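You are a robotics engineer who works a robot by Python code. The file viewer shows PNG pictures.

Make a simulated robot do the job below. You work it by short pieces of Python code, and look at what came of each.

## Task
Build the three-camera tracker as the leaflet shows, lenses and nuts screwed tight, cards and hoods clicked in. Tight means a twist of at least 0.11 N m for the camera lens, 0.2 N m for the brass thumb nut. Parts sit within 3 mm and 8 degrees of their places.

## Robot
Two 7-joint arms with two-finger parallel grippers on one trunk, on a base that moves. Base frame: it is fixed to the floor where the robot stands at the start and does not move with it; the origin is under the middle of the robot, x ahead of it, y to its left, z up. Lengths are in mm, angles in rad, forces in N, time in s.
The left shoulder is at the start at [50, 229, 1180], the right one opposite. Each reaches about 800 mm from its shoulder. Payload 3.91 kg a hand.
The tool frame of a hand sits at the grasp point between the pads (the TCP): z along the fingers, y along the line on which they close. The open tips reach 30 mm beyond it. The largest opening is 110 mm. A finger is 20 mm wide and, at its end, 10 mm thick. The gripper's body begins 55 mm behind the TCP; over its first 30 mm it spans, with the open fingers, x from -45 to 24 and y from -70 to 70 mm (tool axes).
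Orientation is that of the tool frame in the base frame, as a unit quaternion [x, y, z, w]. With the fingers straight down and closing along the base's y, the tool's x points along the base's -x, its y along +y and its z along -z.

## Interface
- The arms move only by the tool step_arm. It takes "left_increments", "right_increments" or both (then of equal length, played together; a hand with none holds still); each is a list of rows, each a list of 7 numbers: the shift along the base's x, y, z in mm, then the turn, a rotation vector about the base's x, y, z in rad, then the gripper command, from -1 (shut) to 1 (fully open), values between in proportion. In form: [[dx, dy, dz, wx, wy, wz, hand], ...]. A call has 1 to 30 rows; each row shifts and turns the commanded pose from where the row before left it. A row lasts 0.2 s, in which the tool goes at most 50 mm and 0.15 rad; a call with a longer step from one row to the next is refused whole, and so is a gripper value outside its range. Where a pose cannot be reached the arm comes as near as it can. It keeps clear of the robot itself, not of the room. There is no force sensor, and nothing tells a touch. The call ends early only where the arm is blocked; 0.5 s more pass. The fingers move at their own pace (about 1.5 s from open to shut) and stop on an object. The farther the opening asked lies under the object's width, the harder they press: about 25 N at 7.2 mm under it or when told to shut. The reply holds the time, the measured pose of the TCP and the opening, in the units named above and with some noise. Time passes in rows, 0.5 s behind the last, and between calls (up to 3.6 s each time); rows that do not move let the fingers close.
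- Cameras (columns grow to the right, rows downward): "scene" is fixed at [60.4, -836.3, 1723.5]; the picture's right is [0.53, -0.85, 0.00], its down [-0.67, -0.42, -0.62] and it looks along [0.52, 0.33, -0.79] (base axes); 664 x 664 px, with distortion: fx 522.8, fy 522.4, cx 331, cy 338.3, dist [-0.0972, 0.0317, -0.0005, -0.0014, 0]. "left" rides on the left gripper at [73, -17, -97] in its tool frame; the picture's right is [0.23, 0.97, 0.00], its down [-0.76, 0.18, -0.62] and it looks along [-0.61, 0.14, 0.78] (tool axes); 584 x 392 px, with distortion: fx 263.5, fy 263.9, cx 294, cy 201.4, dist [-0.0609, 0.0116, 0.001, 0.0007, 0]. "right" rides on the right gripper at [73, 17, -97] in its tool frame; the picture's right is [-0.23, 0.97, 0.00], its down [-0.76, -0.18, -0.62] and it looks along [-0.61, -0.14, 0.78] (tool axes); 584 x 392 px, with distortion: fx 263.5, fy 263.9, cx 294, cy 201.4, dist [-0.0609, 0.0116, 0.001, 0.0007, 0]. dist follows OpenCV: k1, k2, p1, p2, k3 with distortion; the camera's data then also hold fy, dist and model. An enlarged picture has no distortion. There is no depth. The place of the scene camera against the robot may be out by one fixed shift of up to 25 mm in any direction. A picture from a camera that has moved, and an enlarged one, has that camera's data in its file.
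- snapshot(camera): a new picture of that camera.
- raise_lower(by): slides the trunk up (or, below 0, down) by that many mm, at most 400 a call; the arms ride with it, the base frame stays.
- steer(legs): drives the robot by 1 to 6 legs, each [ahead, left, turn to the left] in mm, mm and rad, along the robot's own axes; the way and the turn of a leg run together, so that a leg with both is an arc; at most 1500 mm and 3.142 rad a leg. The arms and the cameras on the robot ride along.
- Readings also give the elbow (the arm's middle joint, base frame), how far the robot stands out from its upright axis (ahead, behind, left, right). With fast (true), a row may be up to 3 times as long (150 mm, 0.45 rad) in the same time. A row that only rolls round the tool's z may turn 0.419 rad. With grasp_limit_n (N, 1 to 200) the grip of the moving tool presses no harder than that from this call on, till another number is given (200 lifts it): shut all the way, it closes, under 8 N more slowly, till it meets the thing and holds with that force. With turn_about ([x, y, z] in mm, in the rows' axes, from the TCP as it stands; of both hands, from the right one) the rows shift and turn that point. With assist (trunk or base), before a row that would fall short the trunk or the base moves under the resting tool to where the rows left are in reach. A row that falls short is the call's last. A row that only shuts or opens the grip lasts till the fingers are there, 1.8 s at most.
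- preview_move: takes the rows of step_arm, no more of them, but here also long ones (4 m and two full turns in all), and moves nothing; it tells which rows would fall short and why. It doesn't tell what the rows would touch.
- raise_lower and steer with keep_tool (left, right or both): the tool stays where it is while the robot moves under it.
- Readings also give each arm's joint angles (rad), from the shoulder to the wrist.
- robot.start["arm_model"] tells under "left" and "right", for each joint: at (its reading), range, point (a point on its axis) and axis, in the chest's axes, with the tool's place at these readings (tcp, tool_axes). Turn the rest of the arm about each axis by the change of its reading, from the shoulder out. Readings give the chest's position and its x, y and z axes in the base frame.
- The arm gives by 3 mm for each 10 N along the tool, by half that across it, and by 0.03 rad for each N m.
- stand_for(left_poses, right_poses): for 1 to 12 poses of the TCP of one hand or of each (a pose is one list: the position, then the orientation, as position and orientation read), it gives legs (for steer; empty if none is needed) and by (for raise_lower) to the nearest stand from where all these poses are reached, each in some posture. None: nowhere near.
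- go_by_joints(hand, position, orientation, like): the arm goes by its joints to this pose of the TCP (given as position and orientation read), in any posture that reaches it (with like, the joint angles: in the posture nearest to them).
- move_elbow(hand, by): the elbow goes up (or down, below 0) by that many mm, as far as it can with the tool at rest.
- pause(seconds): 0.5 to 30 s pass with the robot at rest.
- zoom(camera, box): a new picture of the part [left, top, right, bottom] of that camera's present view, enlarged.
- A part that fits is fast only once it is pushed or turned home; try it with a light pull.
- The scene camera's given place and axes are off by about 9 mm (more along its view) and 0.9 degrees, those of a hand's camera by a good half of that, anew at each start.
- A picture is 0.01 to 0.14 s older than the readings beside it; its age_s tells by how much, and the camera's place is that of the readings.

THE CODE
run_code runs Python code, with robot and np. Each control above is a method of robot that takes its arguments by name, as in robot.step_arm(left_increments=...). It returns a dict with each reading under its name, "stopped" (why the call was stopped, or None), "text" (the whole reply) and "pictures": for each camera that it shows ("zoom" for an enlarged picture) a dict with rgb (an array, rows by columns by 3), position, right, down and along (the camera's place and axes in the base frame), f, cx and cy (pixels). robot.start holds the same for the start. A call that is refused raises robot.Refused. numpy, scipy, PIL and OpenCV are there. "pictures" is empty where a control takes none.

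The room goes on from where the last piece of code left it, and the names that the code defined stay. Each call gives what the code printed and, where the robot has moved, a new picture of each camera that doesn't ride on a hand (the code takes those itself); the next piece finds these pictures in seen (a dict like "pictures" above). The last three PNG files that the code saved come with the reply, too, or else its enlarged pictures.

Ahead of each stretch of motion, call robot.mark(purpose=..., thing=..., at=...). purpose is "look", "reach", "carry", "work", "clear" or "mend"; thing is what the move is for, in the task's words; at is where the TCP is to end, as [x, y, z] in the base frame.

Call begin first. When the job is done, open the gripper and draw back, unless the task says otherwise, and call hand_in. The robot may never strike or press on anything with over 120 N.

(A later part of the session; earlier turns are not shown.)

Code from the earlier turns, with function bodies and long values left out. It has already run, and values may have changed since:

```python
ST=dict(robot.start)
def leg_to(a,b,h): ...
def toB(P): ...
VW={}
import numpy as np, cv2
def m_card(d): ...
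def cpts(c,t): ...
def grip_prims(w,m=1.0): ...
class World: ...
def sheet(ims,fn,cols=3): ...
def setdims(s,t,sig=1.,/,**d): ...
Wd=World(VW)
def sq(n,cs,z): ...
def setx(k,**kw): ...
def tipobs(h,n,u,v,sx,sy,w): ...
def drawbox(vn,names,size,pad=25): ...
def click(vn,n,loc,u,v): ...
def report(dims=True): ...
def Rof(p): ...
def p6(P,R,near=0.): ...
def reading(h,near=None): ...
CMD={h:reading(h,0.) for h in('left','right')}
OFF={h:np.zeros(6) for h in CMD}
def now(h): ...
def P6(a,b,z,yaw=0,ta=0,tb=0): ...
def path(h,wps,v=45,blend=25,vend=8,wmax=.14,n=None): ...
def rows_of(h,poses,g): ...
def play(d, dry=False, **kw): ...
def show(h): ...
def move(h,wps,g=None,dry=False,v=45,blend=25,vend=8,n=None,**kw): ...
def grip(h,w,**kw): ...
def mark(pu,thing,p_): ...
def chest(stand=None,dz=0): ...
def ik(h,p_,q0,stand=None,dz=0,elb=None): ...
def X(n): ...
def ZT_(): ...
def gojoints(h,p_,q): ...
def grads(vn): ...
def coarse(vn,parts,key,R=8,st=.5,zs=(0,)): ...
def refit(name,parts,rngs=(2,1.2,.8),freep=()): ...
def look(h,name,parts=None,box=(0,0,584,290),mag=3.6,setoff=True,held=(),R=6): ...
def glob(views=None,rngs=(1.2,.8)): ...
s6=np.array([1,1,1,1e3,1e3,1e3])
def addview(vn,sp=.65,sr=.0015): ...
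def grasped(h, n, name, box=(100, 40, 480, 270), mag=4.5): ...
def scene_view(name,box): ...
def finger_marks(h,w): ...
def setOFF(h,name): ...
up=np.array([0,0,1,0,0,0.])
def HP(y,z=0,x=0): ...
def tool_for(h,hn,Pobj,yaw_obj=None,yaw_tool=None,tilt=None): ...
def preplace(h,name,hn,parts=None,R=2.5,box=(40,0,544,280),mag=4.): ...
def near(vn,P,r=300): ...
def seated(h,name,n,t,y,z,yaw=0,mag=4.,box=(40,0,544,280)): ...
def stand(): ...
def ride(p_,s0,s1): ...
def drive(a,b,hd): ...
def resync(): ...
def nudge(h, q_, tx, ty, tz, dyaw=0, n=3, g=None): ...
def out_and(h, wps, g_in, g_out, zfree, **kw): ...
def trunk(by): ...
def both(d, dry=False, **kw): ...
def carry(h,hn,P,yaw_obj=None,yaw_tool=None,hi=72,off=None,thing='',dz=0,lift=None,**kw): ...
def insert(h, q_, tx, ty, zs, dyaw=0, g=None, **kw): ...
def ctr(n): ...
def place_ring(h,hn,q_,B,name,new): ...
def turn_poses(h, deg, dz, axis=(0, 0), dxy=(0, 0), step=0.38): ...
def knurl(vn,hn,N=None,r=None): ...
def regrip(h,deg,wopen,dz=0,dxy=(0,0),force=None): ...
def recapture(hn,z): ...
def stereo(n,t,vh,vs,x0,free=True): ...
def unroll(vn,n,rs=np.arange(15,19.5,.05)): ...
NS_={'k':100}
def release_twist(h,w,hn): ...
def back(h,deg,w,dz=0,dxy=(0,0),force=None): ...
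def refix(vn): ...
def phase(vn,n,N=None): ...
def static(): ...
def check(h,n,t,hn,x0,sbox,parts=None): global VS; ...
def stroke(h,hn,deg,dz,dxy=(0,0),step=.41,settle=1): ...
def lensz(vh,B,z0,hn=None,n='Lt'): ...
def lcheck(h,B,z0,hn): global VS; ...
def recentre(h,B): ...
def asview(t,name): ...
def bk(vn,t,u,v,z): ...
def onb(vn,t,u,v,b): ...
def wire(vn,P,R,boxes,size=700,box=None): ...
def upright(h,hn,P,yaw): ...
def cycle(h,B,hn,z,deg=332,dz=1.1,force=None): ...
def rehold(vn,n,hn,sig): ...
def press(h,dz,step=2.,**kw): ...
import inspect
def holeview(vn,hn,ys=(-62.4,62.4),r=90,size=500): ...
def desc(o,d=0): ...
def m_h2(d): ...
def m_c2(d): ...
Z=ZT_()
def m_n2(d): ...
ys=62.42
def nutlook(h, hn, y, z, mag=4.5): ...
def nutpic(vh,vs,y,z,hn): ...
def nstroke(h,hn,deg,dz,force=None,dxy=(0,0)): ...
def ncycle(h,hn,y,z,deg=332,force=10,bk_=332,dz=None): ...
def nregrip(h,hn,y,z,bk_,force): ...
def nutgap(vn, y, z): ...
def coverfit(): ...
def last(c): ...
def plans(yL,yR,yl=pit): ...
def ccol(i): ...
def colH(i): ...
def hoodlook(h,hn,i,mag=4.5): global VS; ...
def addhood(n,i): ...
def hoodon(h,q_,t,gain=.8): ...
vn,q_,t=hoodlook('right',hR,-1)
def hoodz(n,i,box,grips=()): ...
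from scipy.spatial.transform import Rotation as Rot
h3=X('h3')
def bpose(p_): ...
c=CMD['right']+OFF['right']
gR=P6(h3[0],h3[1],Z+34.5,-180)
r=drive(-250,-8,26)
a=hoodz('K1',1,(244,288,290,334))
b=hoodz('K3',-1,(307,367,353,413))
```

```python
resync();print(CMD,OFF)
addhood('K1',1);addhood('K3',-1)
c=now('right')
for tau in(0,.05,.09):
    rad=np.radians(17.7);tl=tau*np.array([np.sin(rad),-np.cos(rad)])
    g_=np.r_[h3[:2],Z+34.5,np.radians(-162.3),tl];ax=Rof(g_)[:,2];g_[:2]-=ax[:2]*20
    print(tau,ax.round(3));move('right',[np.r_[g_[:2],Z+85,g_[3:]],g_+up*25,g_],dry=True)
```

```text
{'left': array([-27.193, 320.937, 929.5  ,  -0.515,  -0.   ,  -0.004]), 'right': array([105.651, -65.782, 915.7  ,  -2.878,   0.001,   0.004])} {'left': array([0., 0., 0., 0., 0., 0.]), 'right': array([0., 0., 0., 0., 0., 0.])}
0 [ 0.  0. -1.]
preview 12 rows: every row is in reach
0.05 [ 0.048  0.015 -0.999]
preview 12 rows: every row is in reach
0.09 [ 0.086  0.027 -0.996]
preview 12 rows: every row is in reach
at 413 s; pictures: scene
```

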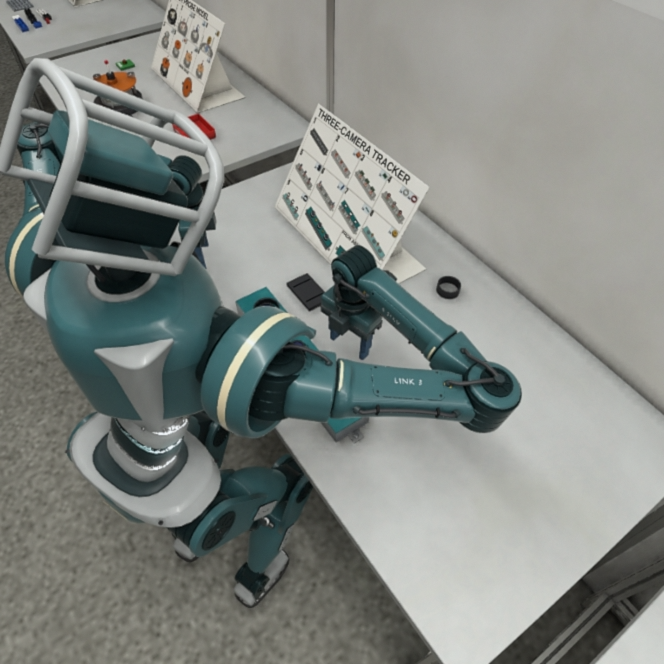

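```python
look('right','r341',['cv','H','K3','K1','N2','L2','L3','ho'],R=7)
im0=Wd.draw('r341',['cv','K3','K1','N2','L2'],size=1100,box=(0,0,2100,1044))
gR=P6(h3[0],h3[1],Z+34.5,-163);hv=gR+up*25
mark('reach','hood',gR)
move('right',[P6(320,-55,Z+100,-163),np.r_[hv[:2],Z+80,hv[3:]],hv],g=68,blend=25,vend=6)
look('right','r342',['h3'],R=8)
sheet([im0,Wd.draw('r342',['h3'],size=1100,box=(0,0,2100,1044))],'a.png',1)
```

```text
r341 true-cmd [ 1.07 -0.24 -1.27  0.18  1.65  0.71] view corr [0.96 0.53 0.18 1.27 1.75 0.15] true-read [ 1.07 -0.24 -1.27  0.18  1.65  0.71]
{'r341/cv': (69, 0.2), 'r341/H': (144, 0.09), 'r341/K3': (25, 0.11), 'r341/K1': (129, 0.21), 'r341/N2': (107, 0.21), 'r341/L3': (25, 0.08), 'r341/ho': (63, 0.03)}
right t 415.4 now [443.  -12.4 859. ] -163.0 read-cmd [ 1.9  0.6  0.7  1.   2.6 -1.2] w 67.6 q [ 1.38  0.36 -1.32  0.56 -1.82  1.51  0.29] elb [ 181. -163. 1073.] chest z 1121.2
r342 true-cmd [ 1.15 -0.2  -1.    0.36  3.03 -3.19] view corr [-0.35 -0.15  0.69 -0.68  1.76  0.66] true-read [-0.75 -0.79 -1.7  -0.66  0.46 -2.01]
{'r342/h3': (202, 0.09)}
at 415 s; pictures: scene, a.png
```

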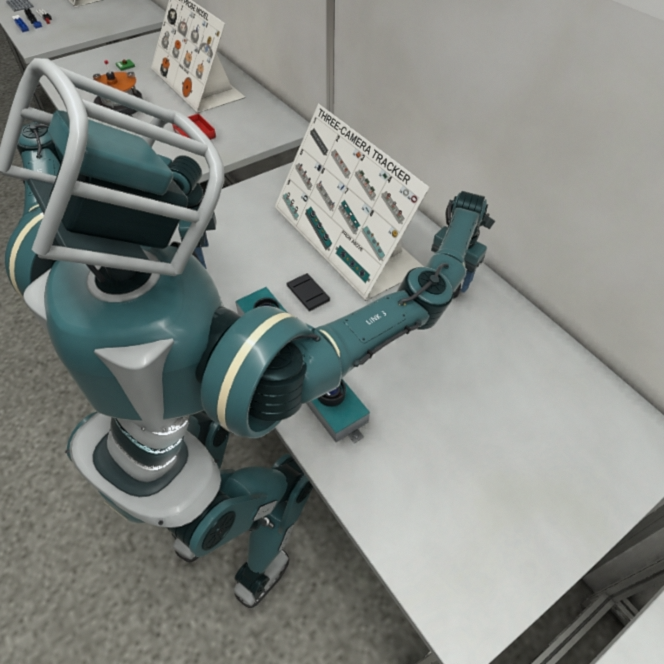

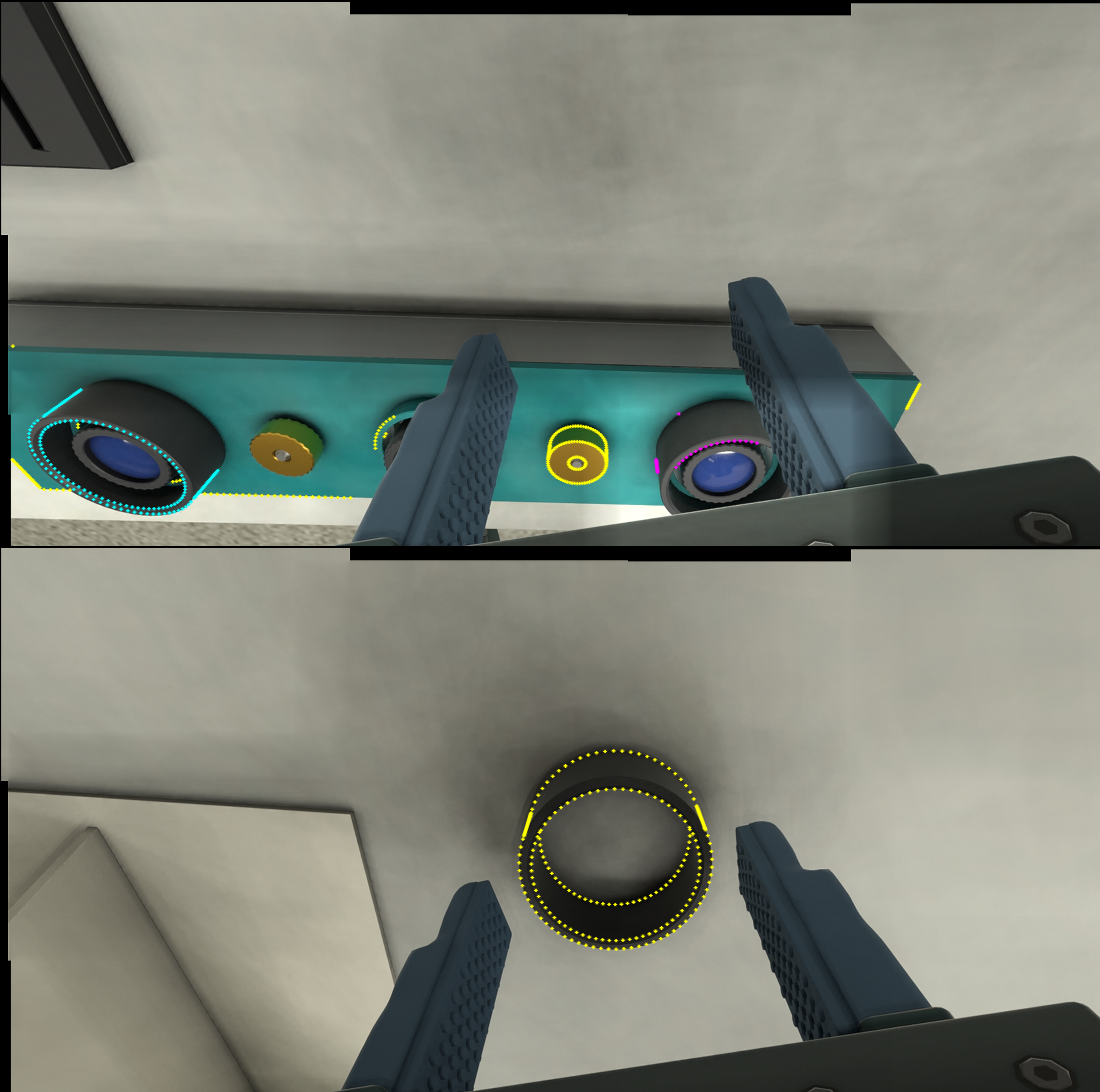

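```python
move('right',[gR],g=68,v=9,vend=3)
grip('right',0,grasp_limit_n=8)
hR=grasped('right','h3','r343')
sheet([Wd.draw('r343',['h3g'],size=600,pad=80,gain=1.5)],'a.png',1)
OFF['right']=np.r_[1.1,-.2,-1.1,0,0,0];cr=CMD['right']+OFF['right']
P=ccol(0);P[2]=Z+56.5;pr=tool_for('right',hR,P,yaw_tool=np.radians(-170),tilt=[0,0])
wR=[cr+up*40,P6(300,-40,Z+98,-165),pr+up*19,pr]
move('right',wR+[pr-up*20],dry=True,blend=18)
```

```text
right t 416.6 now [443.  -12.4 834. ] -163.0 read-cmd [ 0.9 -1.1 -0.5  1.2  2.6 -1.2] w 67.6 q [ 1.35  0.34 -1.33  0.52 -1.82  1.47  0.27] elb [ 180. -157. 1060.] chest z 1121.2
right t 417.8 now [443.  -12.4 834. ] -163.0 read-cmd [ 0.9 -1.1 -0.5  1.2  2.6 -1.2] w 56.2 q [ 1.35  0.34 -1.33  0.52 -1.82  1.47  0.27] elb [ 180. -157. 1060.] chest z 1121.2
r343 true-cmd [ 1.03 -0.74 -1.19  0.43  3.05 -3.2 ] view corr [-0.31 -0.2  -0.21 -0.56  1.29  0.77] true-read [ 0.16  0.33 -0.67 -0.76  0.48 -2.02]
{'r343/h3g': (170, 0.09)}
held h3h [ -0.409   0.035 -34.308   1.98   -3.948  -0.   ] moved by [ 0.385 -0.344  0.     0.     0.     0.   ]
preview 14 rows: every row is in reach
at 418 s; pictures: scene, a.png
```

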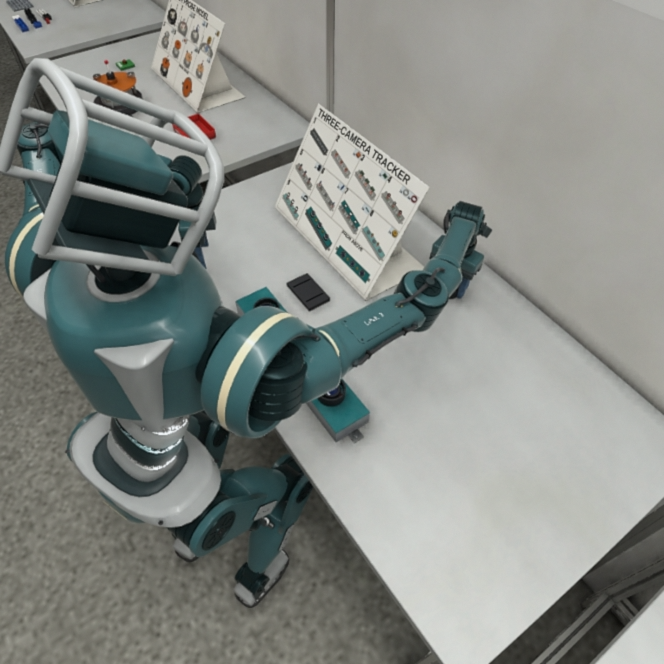

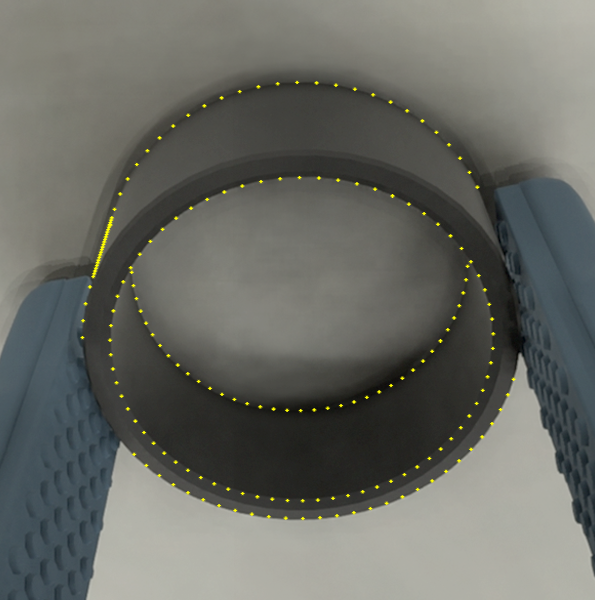

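```python
Wd.parts['h3']['on']=False
mark('carry','hood',pr-up*12.7)
move('right',wR,blend=16,vend=4)
vn,q_,t=hoodlook('right',hR,0)
sheet([Wd.draw(vn,['cv',hR,'N1','N2'],size=900,box=near(vn,HP(0,60),600),gain=1.3)],'a.png',1)
```

```text
right t 421.4 now [ 27.6   7.9 890.3] -170.0 read-cmd [ 0.5 -0.4 -1.4  2.6  4.4 -0.7] w 56.5 q [ 1.2   0.65 -1.4   2.42 -1.81  1.75  1.95] elb [ 167. -252. 1028.] chest z 1121.9
r436 true-cmd [ 0.84 -1.04 -1.29  3.44  3.04 -0.96] view corr [-0.6   0.92  0.87 -1.05 -0.39 -1.17] true-read [ 0.38 -0.68  0.15  0.88 -1.37 -0.21]
{'r436/cv': (120, 0.08)}
held change [ 0.02 -0.02  0.11 -2.62 -3.99  0.  ] {'r436/h3h': (180, 0.06)} | in housing frame [-0.53 -1.49 56.42] yaw -169.9 tilt [2.3 7. ]
off the collar [-0.25 -0.71] z 56.42
at 421 s; pictures: scene, a.png
```

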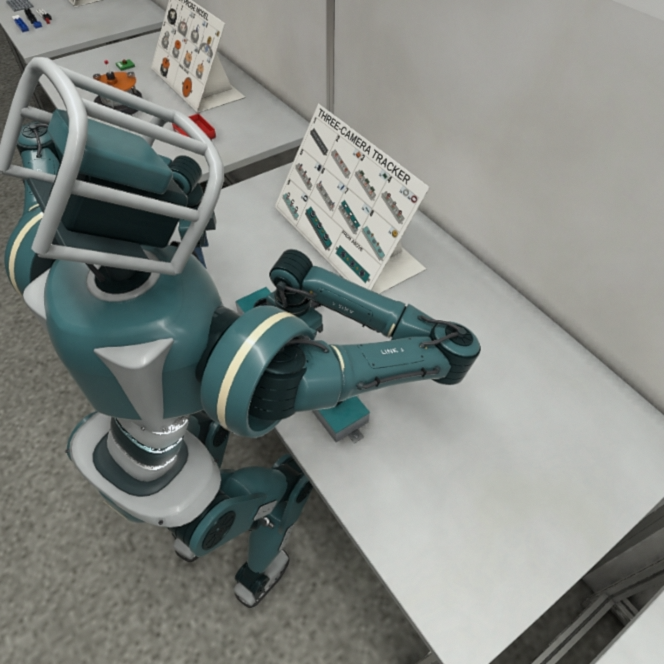

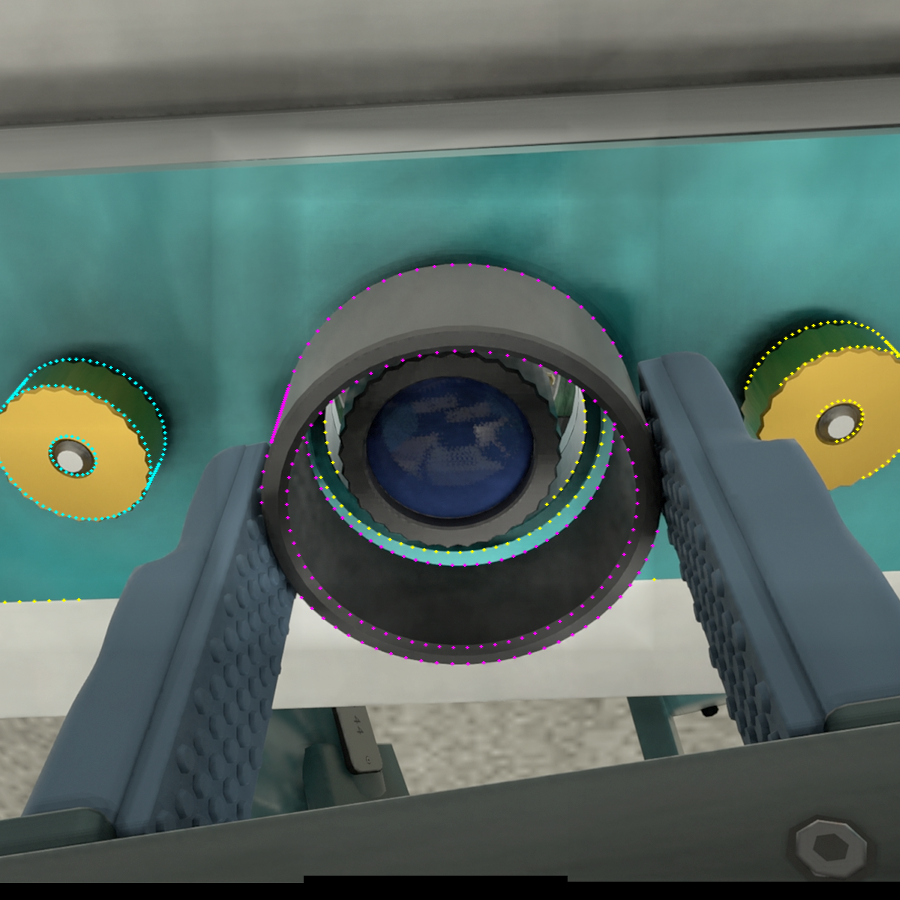

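```python
mark('work','hood',now('right')-up*12.5)
hoodon('right',q_,t,.7)
vn,q_,t=hoodlook('right',hR,0)
sheet([Wd.draw(vn,['cv',hR],size=700,box=near(vn,HP(0,56),450),gain=1.3)],'a.png',1)
```

```text
right t 422.6 now [ 27.5   7.6 884.2] -169.8 read-cmd [ 0.2 -0.1 -0.4  4.5  4.4 -0.7] w 56.5 q [ 1.19  0.65 -1.41  2.42 -1.83  1.74  1.94] elb [ 166. -253. 1028.] chest z 1121.9
r437 true-cmd [ 0.59 -0.78  0.36  4.62  3.09  0.55] view corr [ 0.77  0.46  0.31 -0.67 -0.21 -0.29] true-read [ 0.4  -0.64  0.78  0.08 -1.32  1.29]
{'r437/cv': (105, 0.04)}
held change [-0.06  0.03 -0.09  1.99  2.68  0.  ] {'r437/h3h': (139, 0.09)} | in housing frame [-0.6  -0.75 52.06] yaw -169.84 tilt [0.8 5.5]
off the collar [-0.32  0.03] z 52.06
at 423 s; pictures: scene, a.png
```

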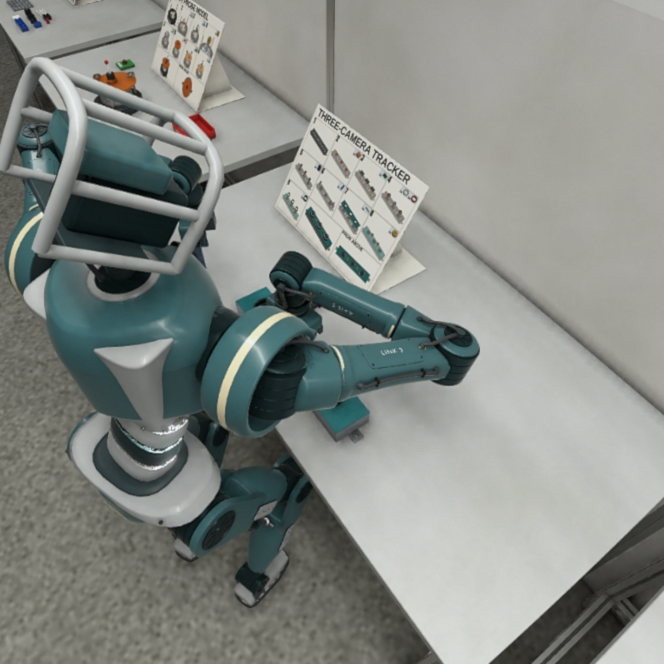

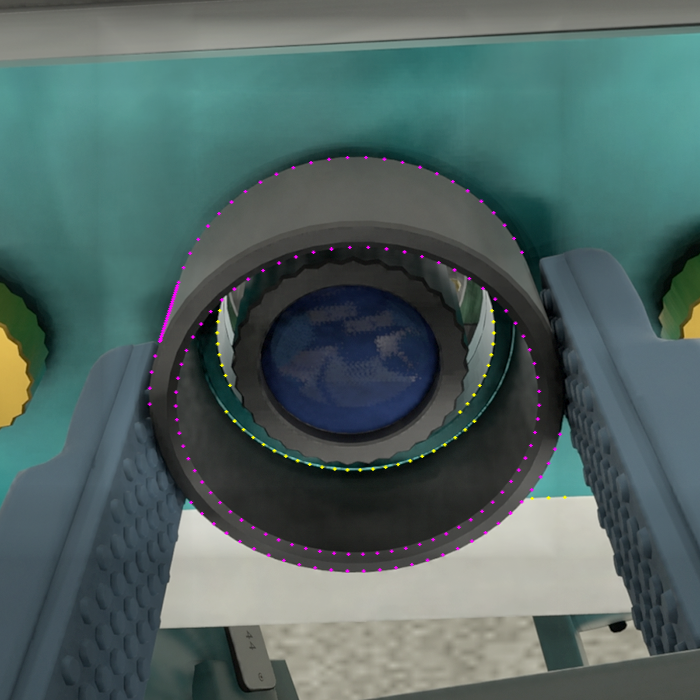

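```python
c=CMD['right'].copy()
play({'right':([c+[.35,0,-z,0,0,0] for z in(.5,1.7,3)],None)})
vn,q_,t=hoodlook('right',hR,0)
sheet([Wd.draw(vn,['cv',hR],size=600,box=near(vn,HP(0,56),450),gain=1.3)],'a.png',1)
```

```text
right t 423.4 now [ 27.6   7.9 882.9] -169.7 read-cmd [ 0.1 -1.9  0.3  4.5  3.8  1.2] w 56.5 q [ 1.18  0.65 -1.42  2.41 -1.84  1.74  1.94] elb [ 166. -257. 1028.] chest z 1121.9
r438 true-cmd [ 0.86 -0.74 -0.2   4.35  3.18  1.33] view corr [-0.48  0.31  0.63 -0.15  0.36  0.17] true-read [ 0.8   1.15 -0.49 -0.2  -0.65  0.16]
{'r438/cv': (79, 0.03)}
held change [ 0.01  0.   -0.02  0.54 -0.38  0.  ] {'r438/h3h': (139, 0.1)} | in housing frame [-0.01 -0.71 48.47] yaw -169.85 tilt [0.3 6.5]
off the collar [0.27 0.06] z 48.47
at 423 s; pictures: scene, a.png
```

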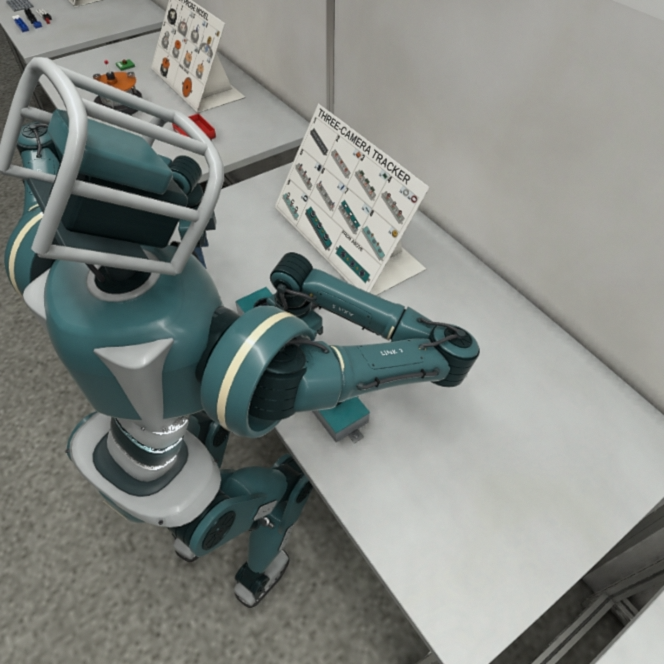

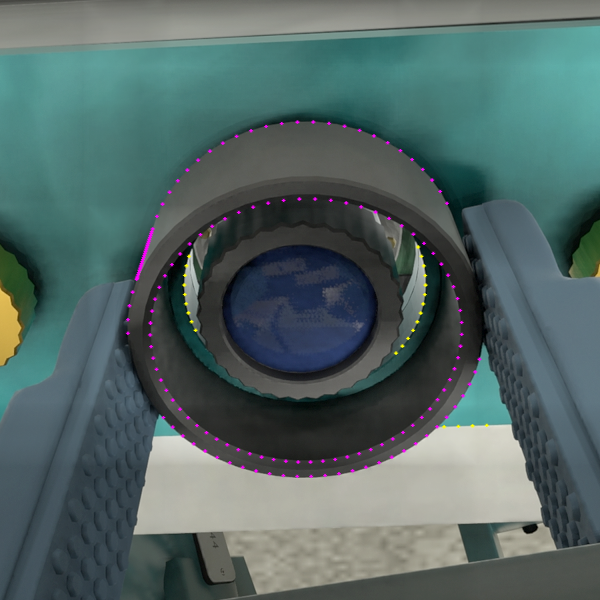

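```python
c=CMD['right'].copy();D=q_[2]-44.2+6.4
play({'right':([c+[-.15,0,-D*(i+1)/4,0,0,0] for i in range(4)],None)},grasp_limit_n=25)
vn,q_,t=hoodlook('right',hR,0);z1=q_[2];f1=OFF['right'][2]
im1=Wd.draw(vn,['cv',hR],size=600,box=near(vn,HP(0,52),450),gain=1.3)
assert z1<45.0
press('right',-(f1+1.2+2.3),3.2)
vn,q_,t=hoodlook('right',hR,0)
sheet([im1,Wd.draw(vn,['cv',hR],size=600,box=near(vn,HP(0,52),450),gain=1.3)],'a.png',2)
```

```text
right t 424.4 now [ 27.7   7.9 871.6] -169.8 read-cmd [ 0.3 -0.   6.9  0.6  0.6 -1.9] w 55.8 q [ 1.17  0.65 -1.42  2.41 -1.86  1.74  1.94] elb [ 164. -253. 1027.] chest z 1121.6
r439 true-cmd [ 0.58 -0.75  6.64 -0.32  1.19 -1.21] view corr [ 0.29  0.67 -0.28 -2.37 -0.47 -1.76] true-read [ 0.31 -0.74 -0.22 -0.89  0.61  0.7 ]
{'r439/cv': (79, 0.03)}
held change [ 0.02  0.01 -0.   -0.18  0.95  0.  ] {'r439/h3h': (137, 0.1)} | in housing frame [-0.38 -0.8  44.64] yaw -170.12 tilt [-1.3  3.1]
off the collar [-0.1  -0.03] z 44.64
right t 425.4 now [ 27.4   7.9 888.6] -170.0 read-cmd [ 0.3 -0.  -3.2  0.6 -1.3 -2.5] w 55.8 q [ 1.17  0.65 -1.42  2.41 -1.86  1.74  1.94] elb [ 164. -254. 1024.] chest z 1121.9
r440 true-cmd [ 0.63 -0.73 -3.38 -0.56  0.45 -1.3 ] view corr [ 0.3   0.7  -0.19 -2.42 -1.08 -1.57] true-read [ 0.37 -0.71 -0.2  -1.13  1.78  1.2 ]
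{'r440/cv': (79, 0.02)}
held change [ 0.01 -0.01  0.02 -0.3  -0.5   0.  ] {'r440/h3h': (138, 0.1)} | in housing frame [-0.33 -0.79 44.78] yaw -170.13 tilt [-1.8  3.6]
off the collar [-0.05 -0.02] z 44.78
at 425 s; pictures: scene, a.png
```

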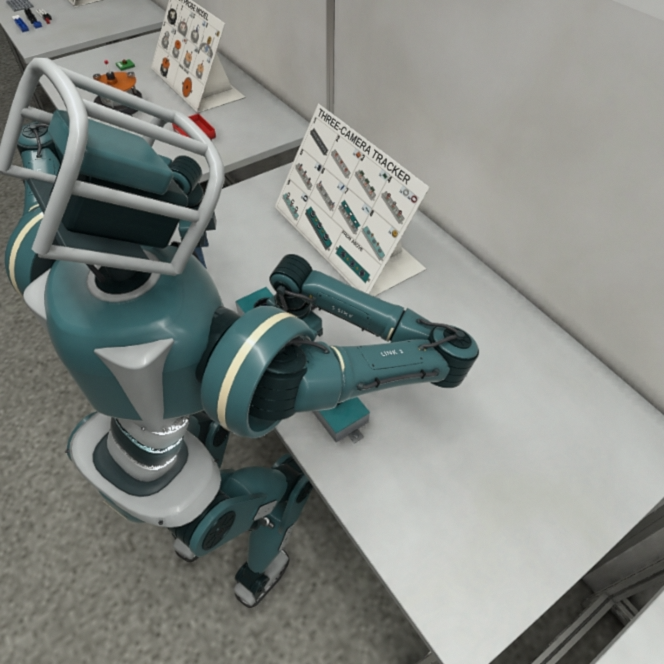

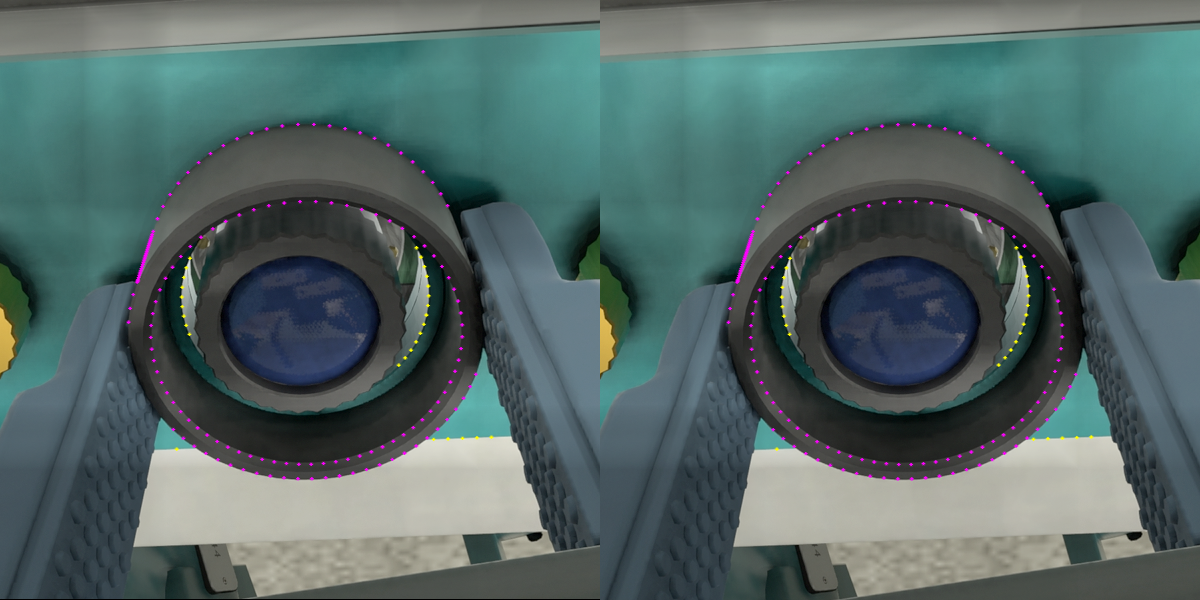

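```python
addhood('K2',0)
OFF['right']=np.r_[.7,-.7,-1.2,0,0,0]
c=CMD['right']+OFF['right'];end=P6(70,-15,Z+205,-170)
mark('clear','hood',end)
grip('right',64)
out_and('right',[c+up*45,end],64,90,Z+110,blend=20,vend=10)
look('right','r344',['cv','H','N1','N2','L1','L2','L3','ho'],(0,0,584,300),4.,R=4)
for n,i in(('K1',1),('K2',0),('K3',-1)):
    Wd.add('pose:'+n,[*colH(i)[:2],44.2,0,0,0],[.2,.2,2,.01,.01,1e-5])
    for rng in(1.3,.8,.5):
        Wd.measure('r344',n,rng,occ=['H',n]);Wd.solve(free=['pose:'+n],keys=[('r344',n)],it=2,cs=rng)
    print(n,(Wd.x['pose:'+n]*s6).round(2),Wd.stat([('r344',n)]))
print([nutgap('r344',y,44) for y in(ys,-ys)])
sheet([Wd.draw('r344',[],size=1600,box=(0,0,2330,1200),gain=1.2)],'a.png',1)
```

```text
right t 426.0 now [ 27.6   7.9 880.8] -170.0 read-cmd [ 1.   1.8 -1.3 -3.4  0.6 -1.9] w 63.9 q [ 1.18  0.64 -1.42  2.41 -1.85  1.74  1.95] elb [ 165. -253. 1024.] chest z 1122.3
right t 427.6 now [  70.   -15.  1004.5] -170.0 read-cmd [ 0.9 -1.4 -0.   0.6  2.5 -1.3] w 89.8 q [ 1.61  0.79 -1.29  2.35 -1.34  1.77  1.81] elb [ 170. -295. 1131.] chest z 1116.6
r344 true-cmd [ 1.03 -0.26 -0.64 -0.29  1.8  -0.58] view corr [ 0.03  0.25  0.45 -0.89  1.7   0.1 ] true-read [ 0.1   1.13 -0.61 -0.85 -0.69  0.75]
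{'r344/cv': (248, 0.23), 'r344/H': (162, 0.91), 'r344/N1': (104, 0.22), 'r344/N2': (102, 0.23), 'r344/L1': (120, 0.16), 'r344/L2': (134, 0.22), 'r344/L3': (33, 0.31), 'r344/ho': (111, 0.03)}
K1 [  0.36 124.22  44.15   4.94   3.16   0.  ] {'r344/K1': (189, 0.17)}
K2 [-0.26 -0.86 44.23  1.79  3.14  0.  ] {'r344/K2': (197, 0.15)}
K3 [  -0.79 -125.94   44.23    0.81    1.56    0.  ] {'r344/K3': (109, 0.06)}
[(np.float64(44.09), 0.02), (np.float64(44.12), 0.02)]
at 428 s; pictures: scene, a.png
```

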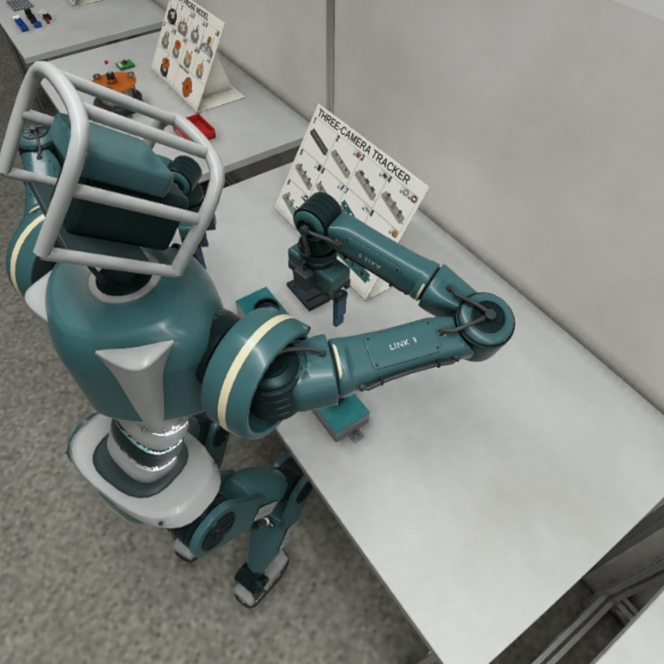

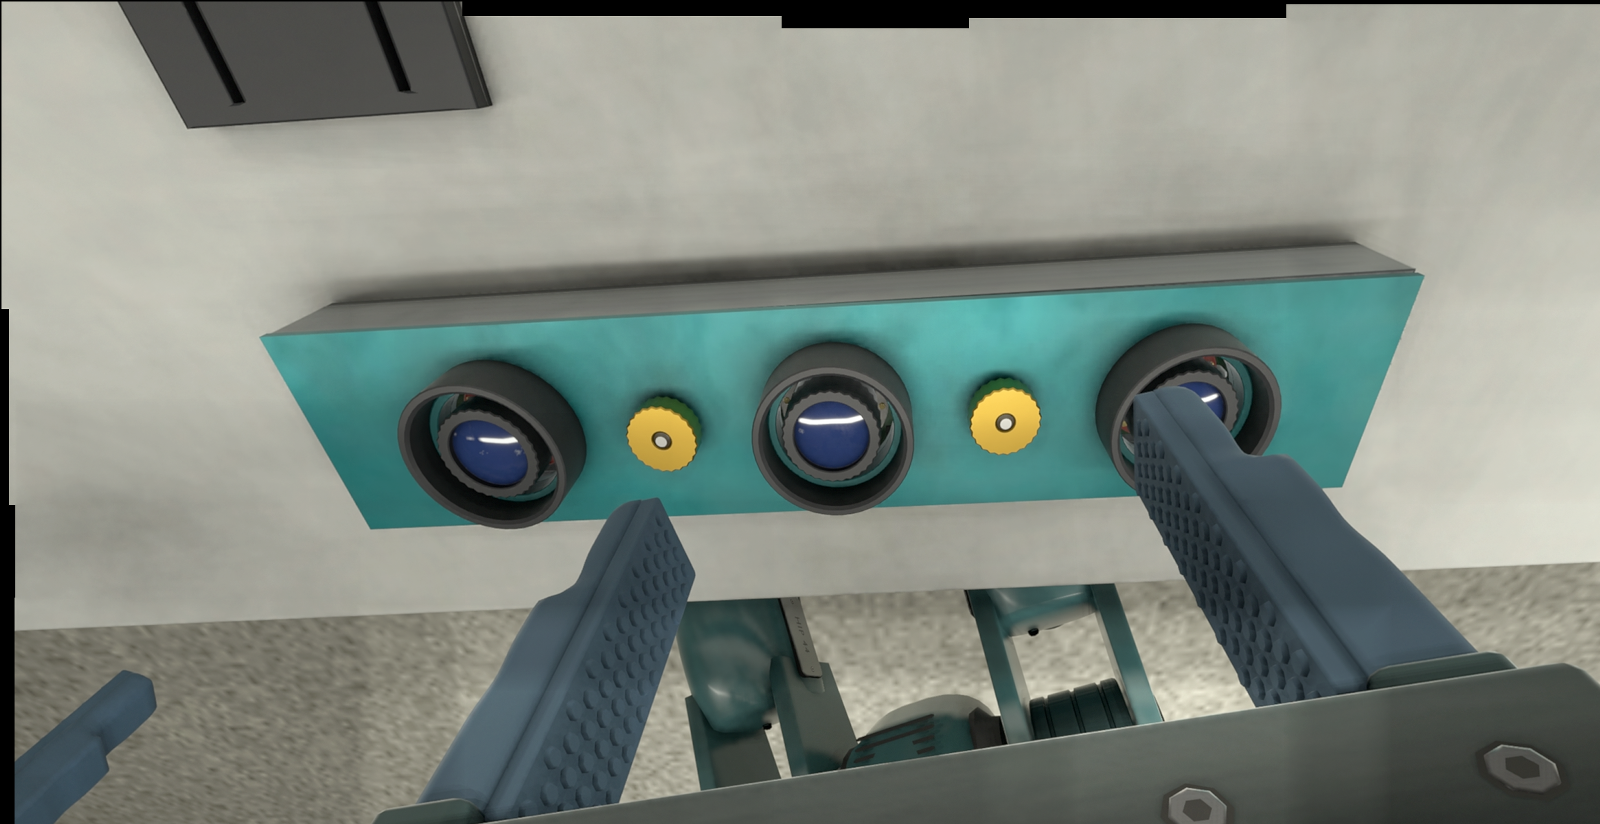

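Request:
hand_in()

```text
Handed in.
```

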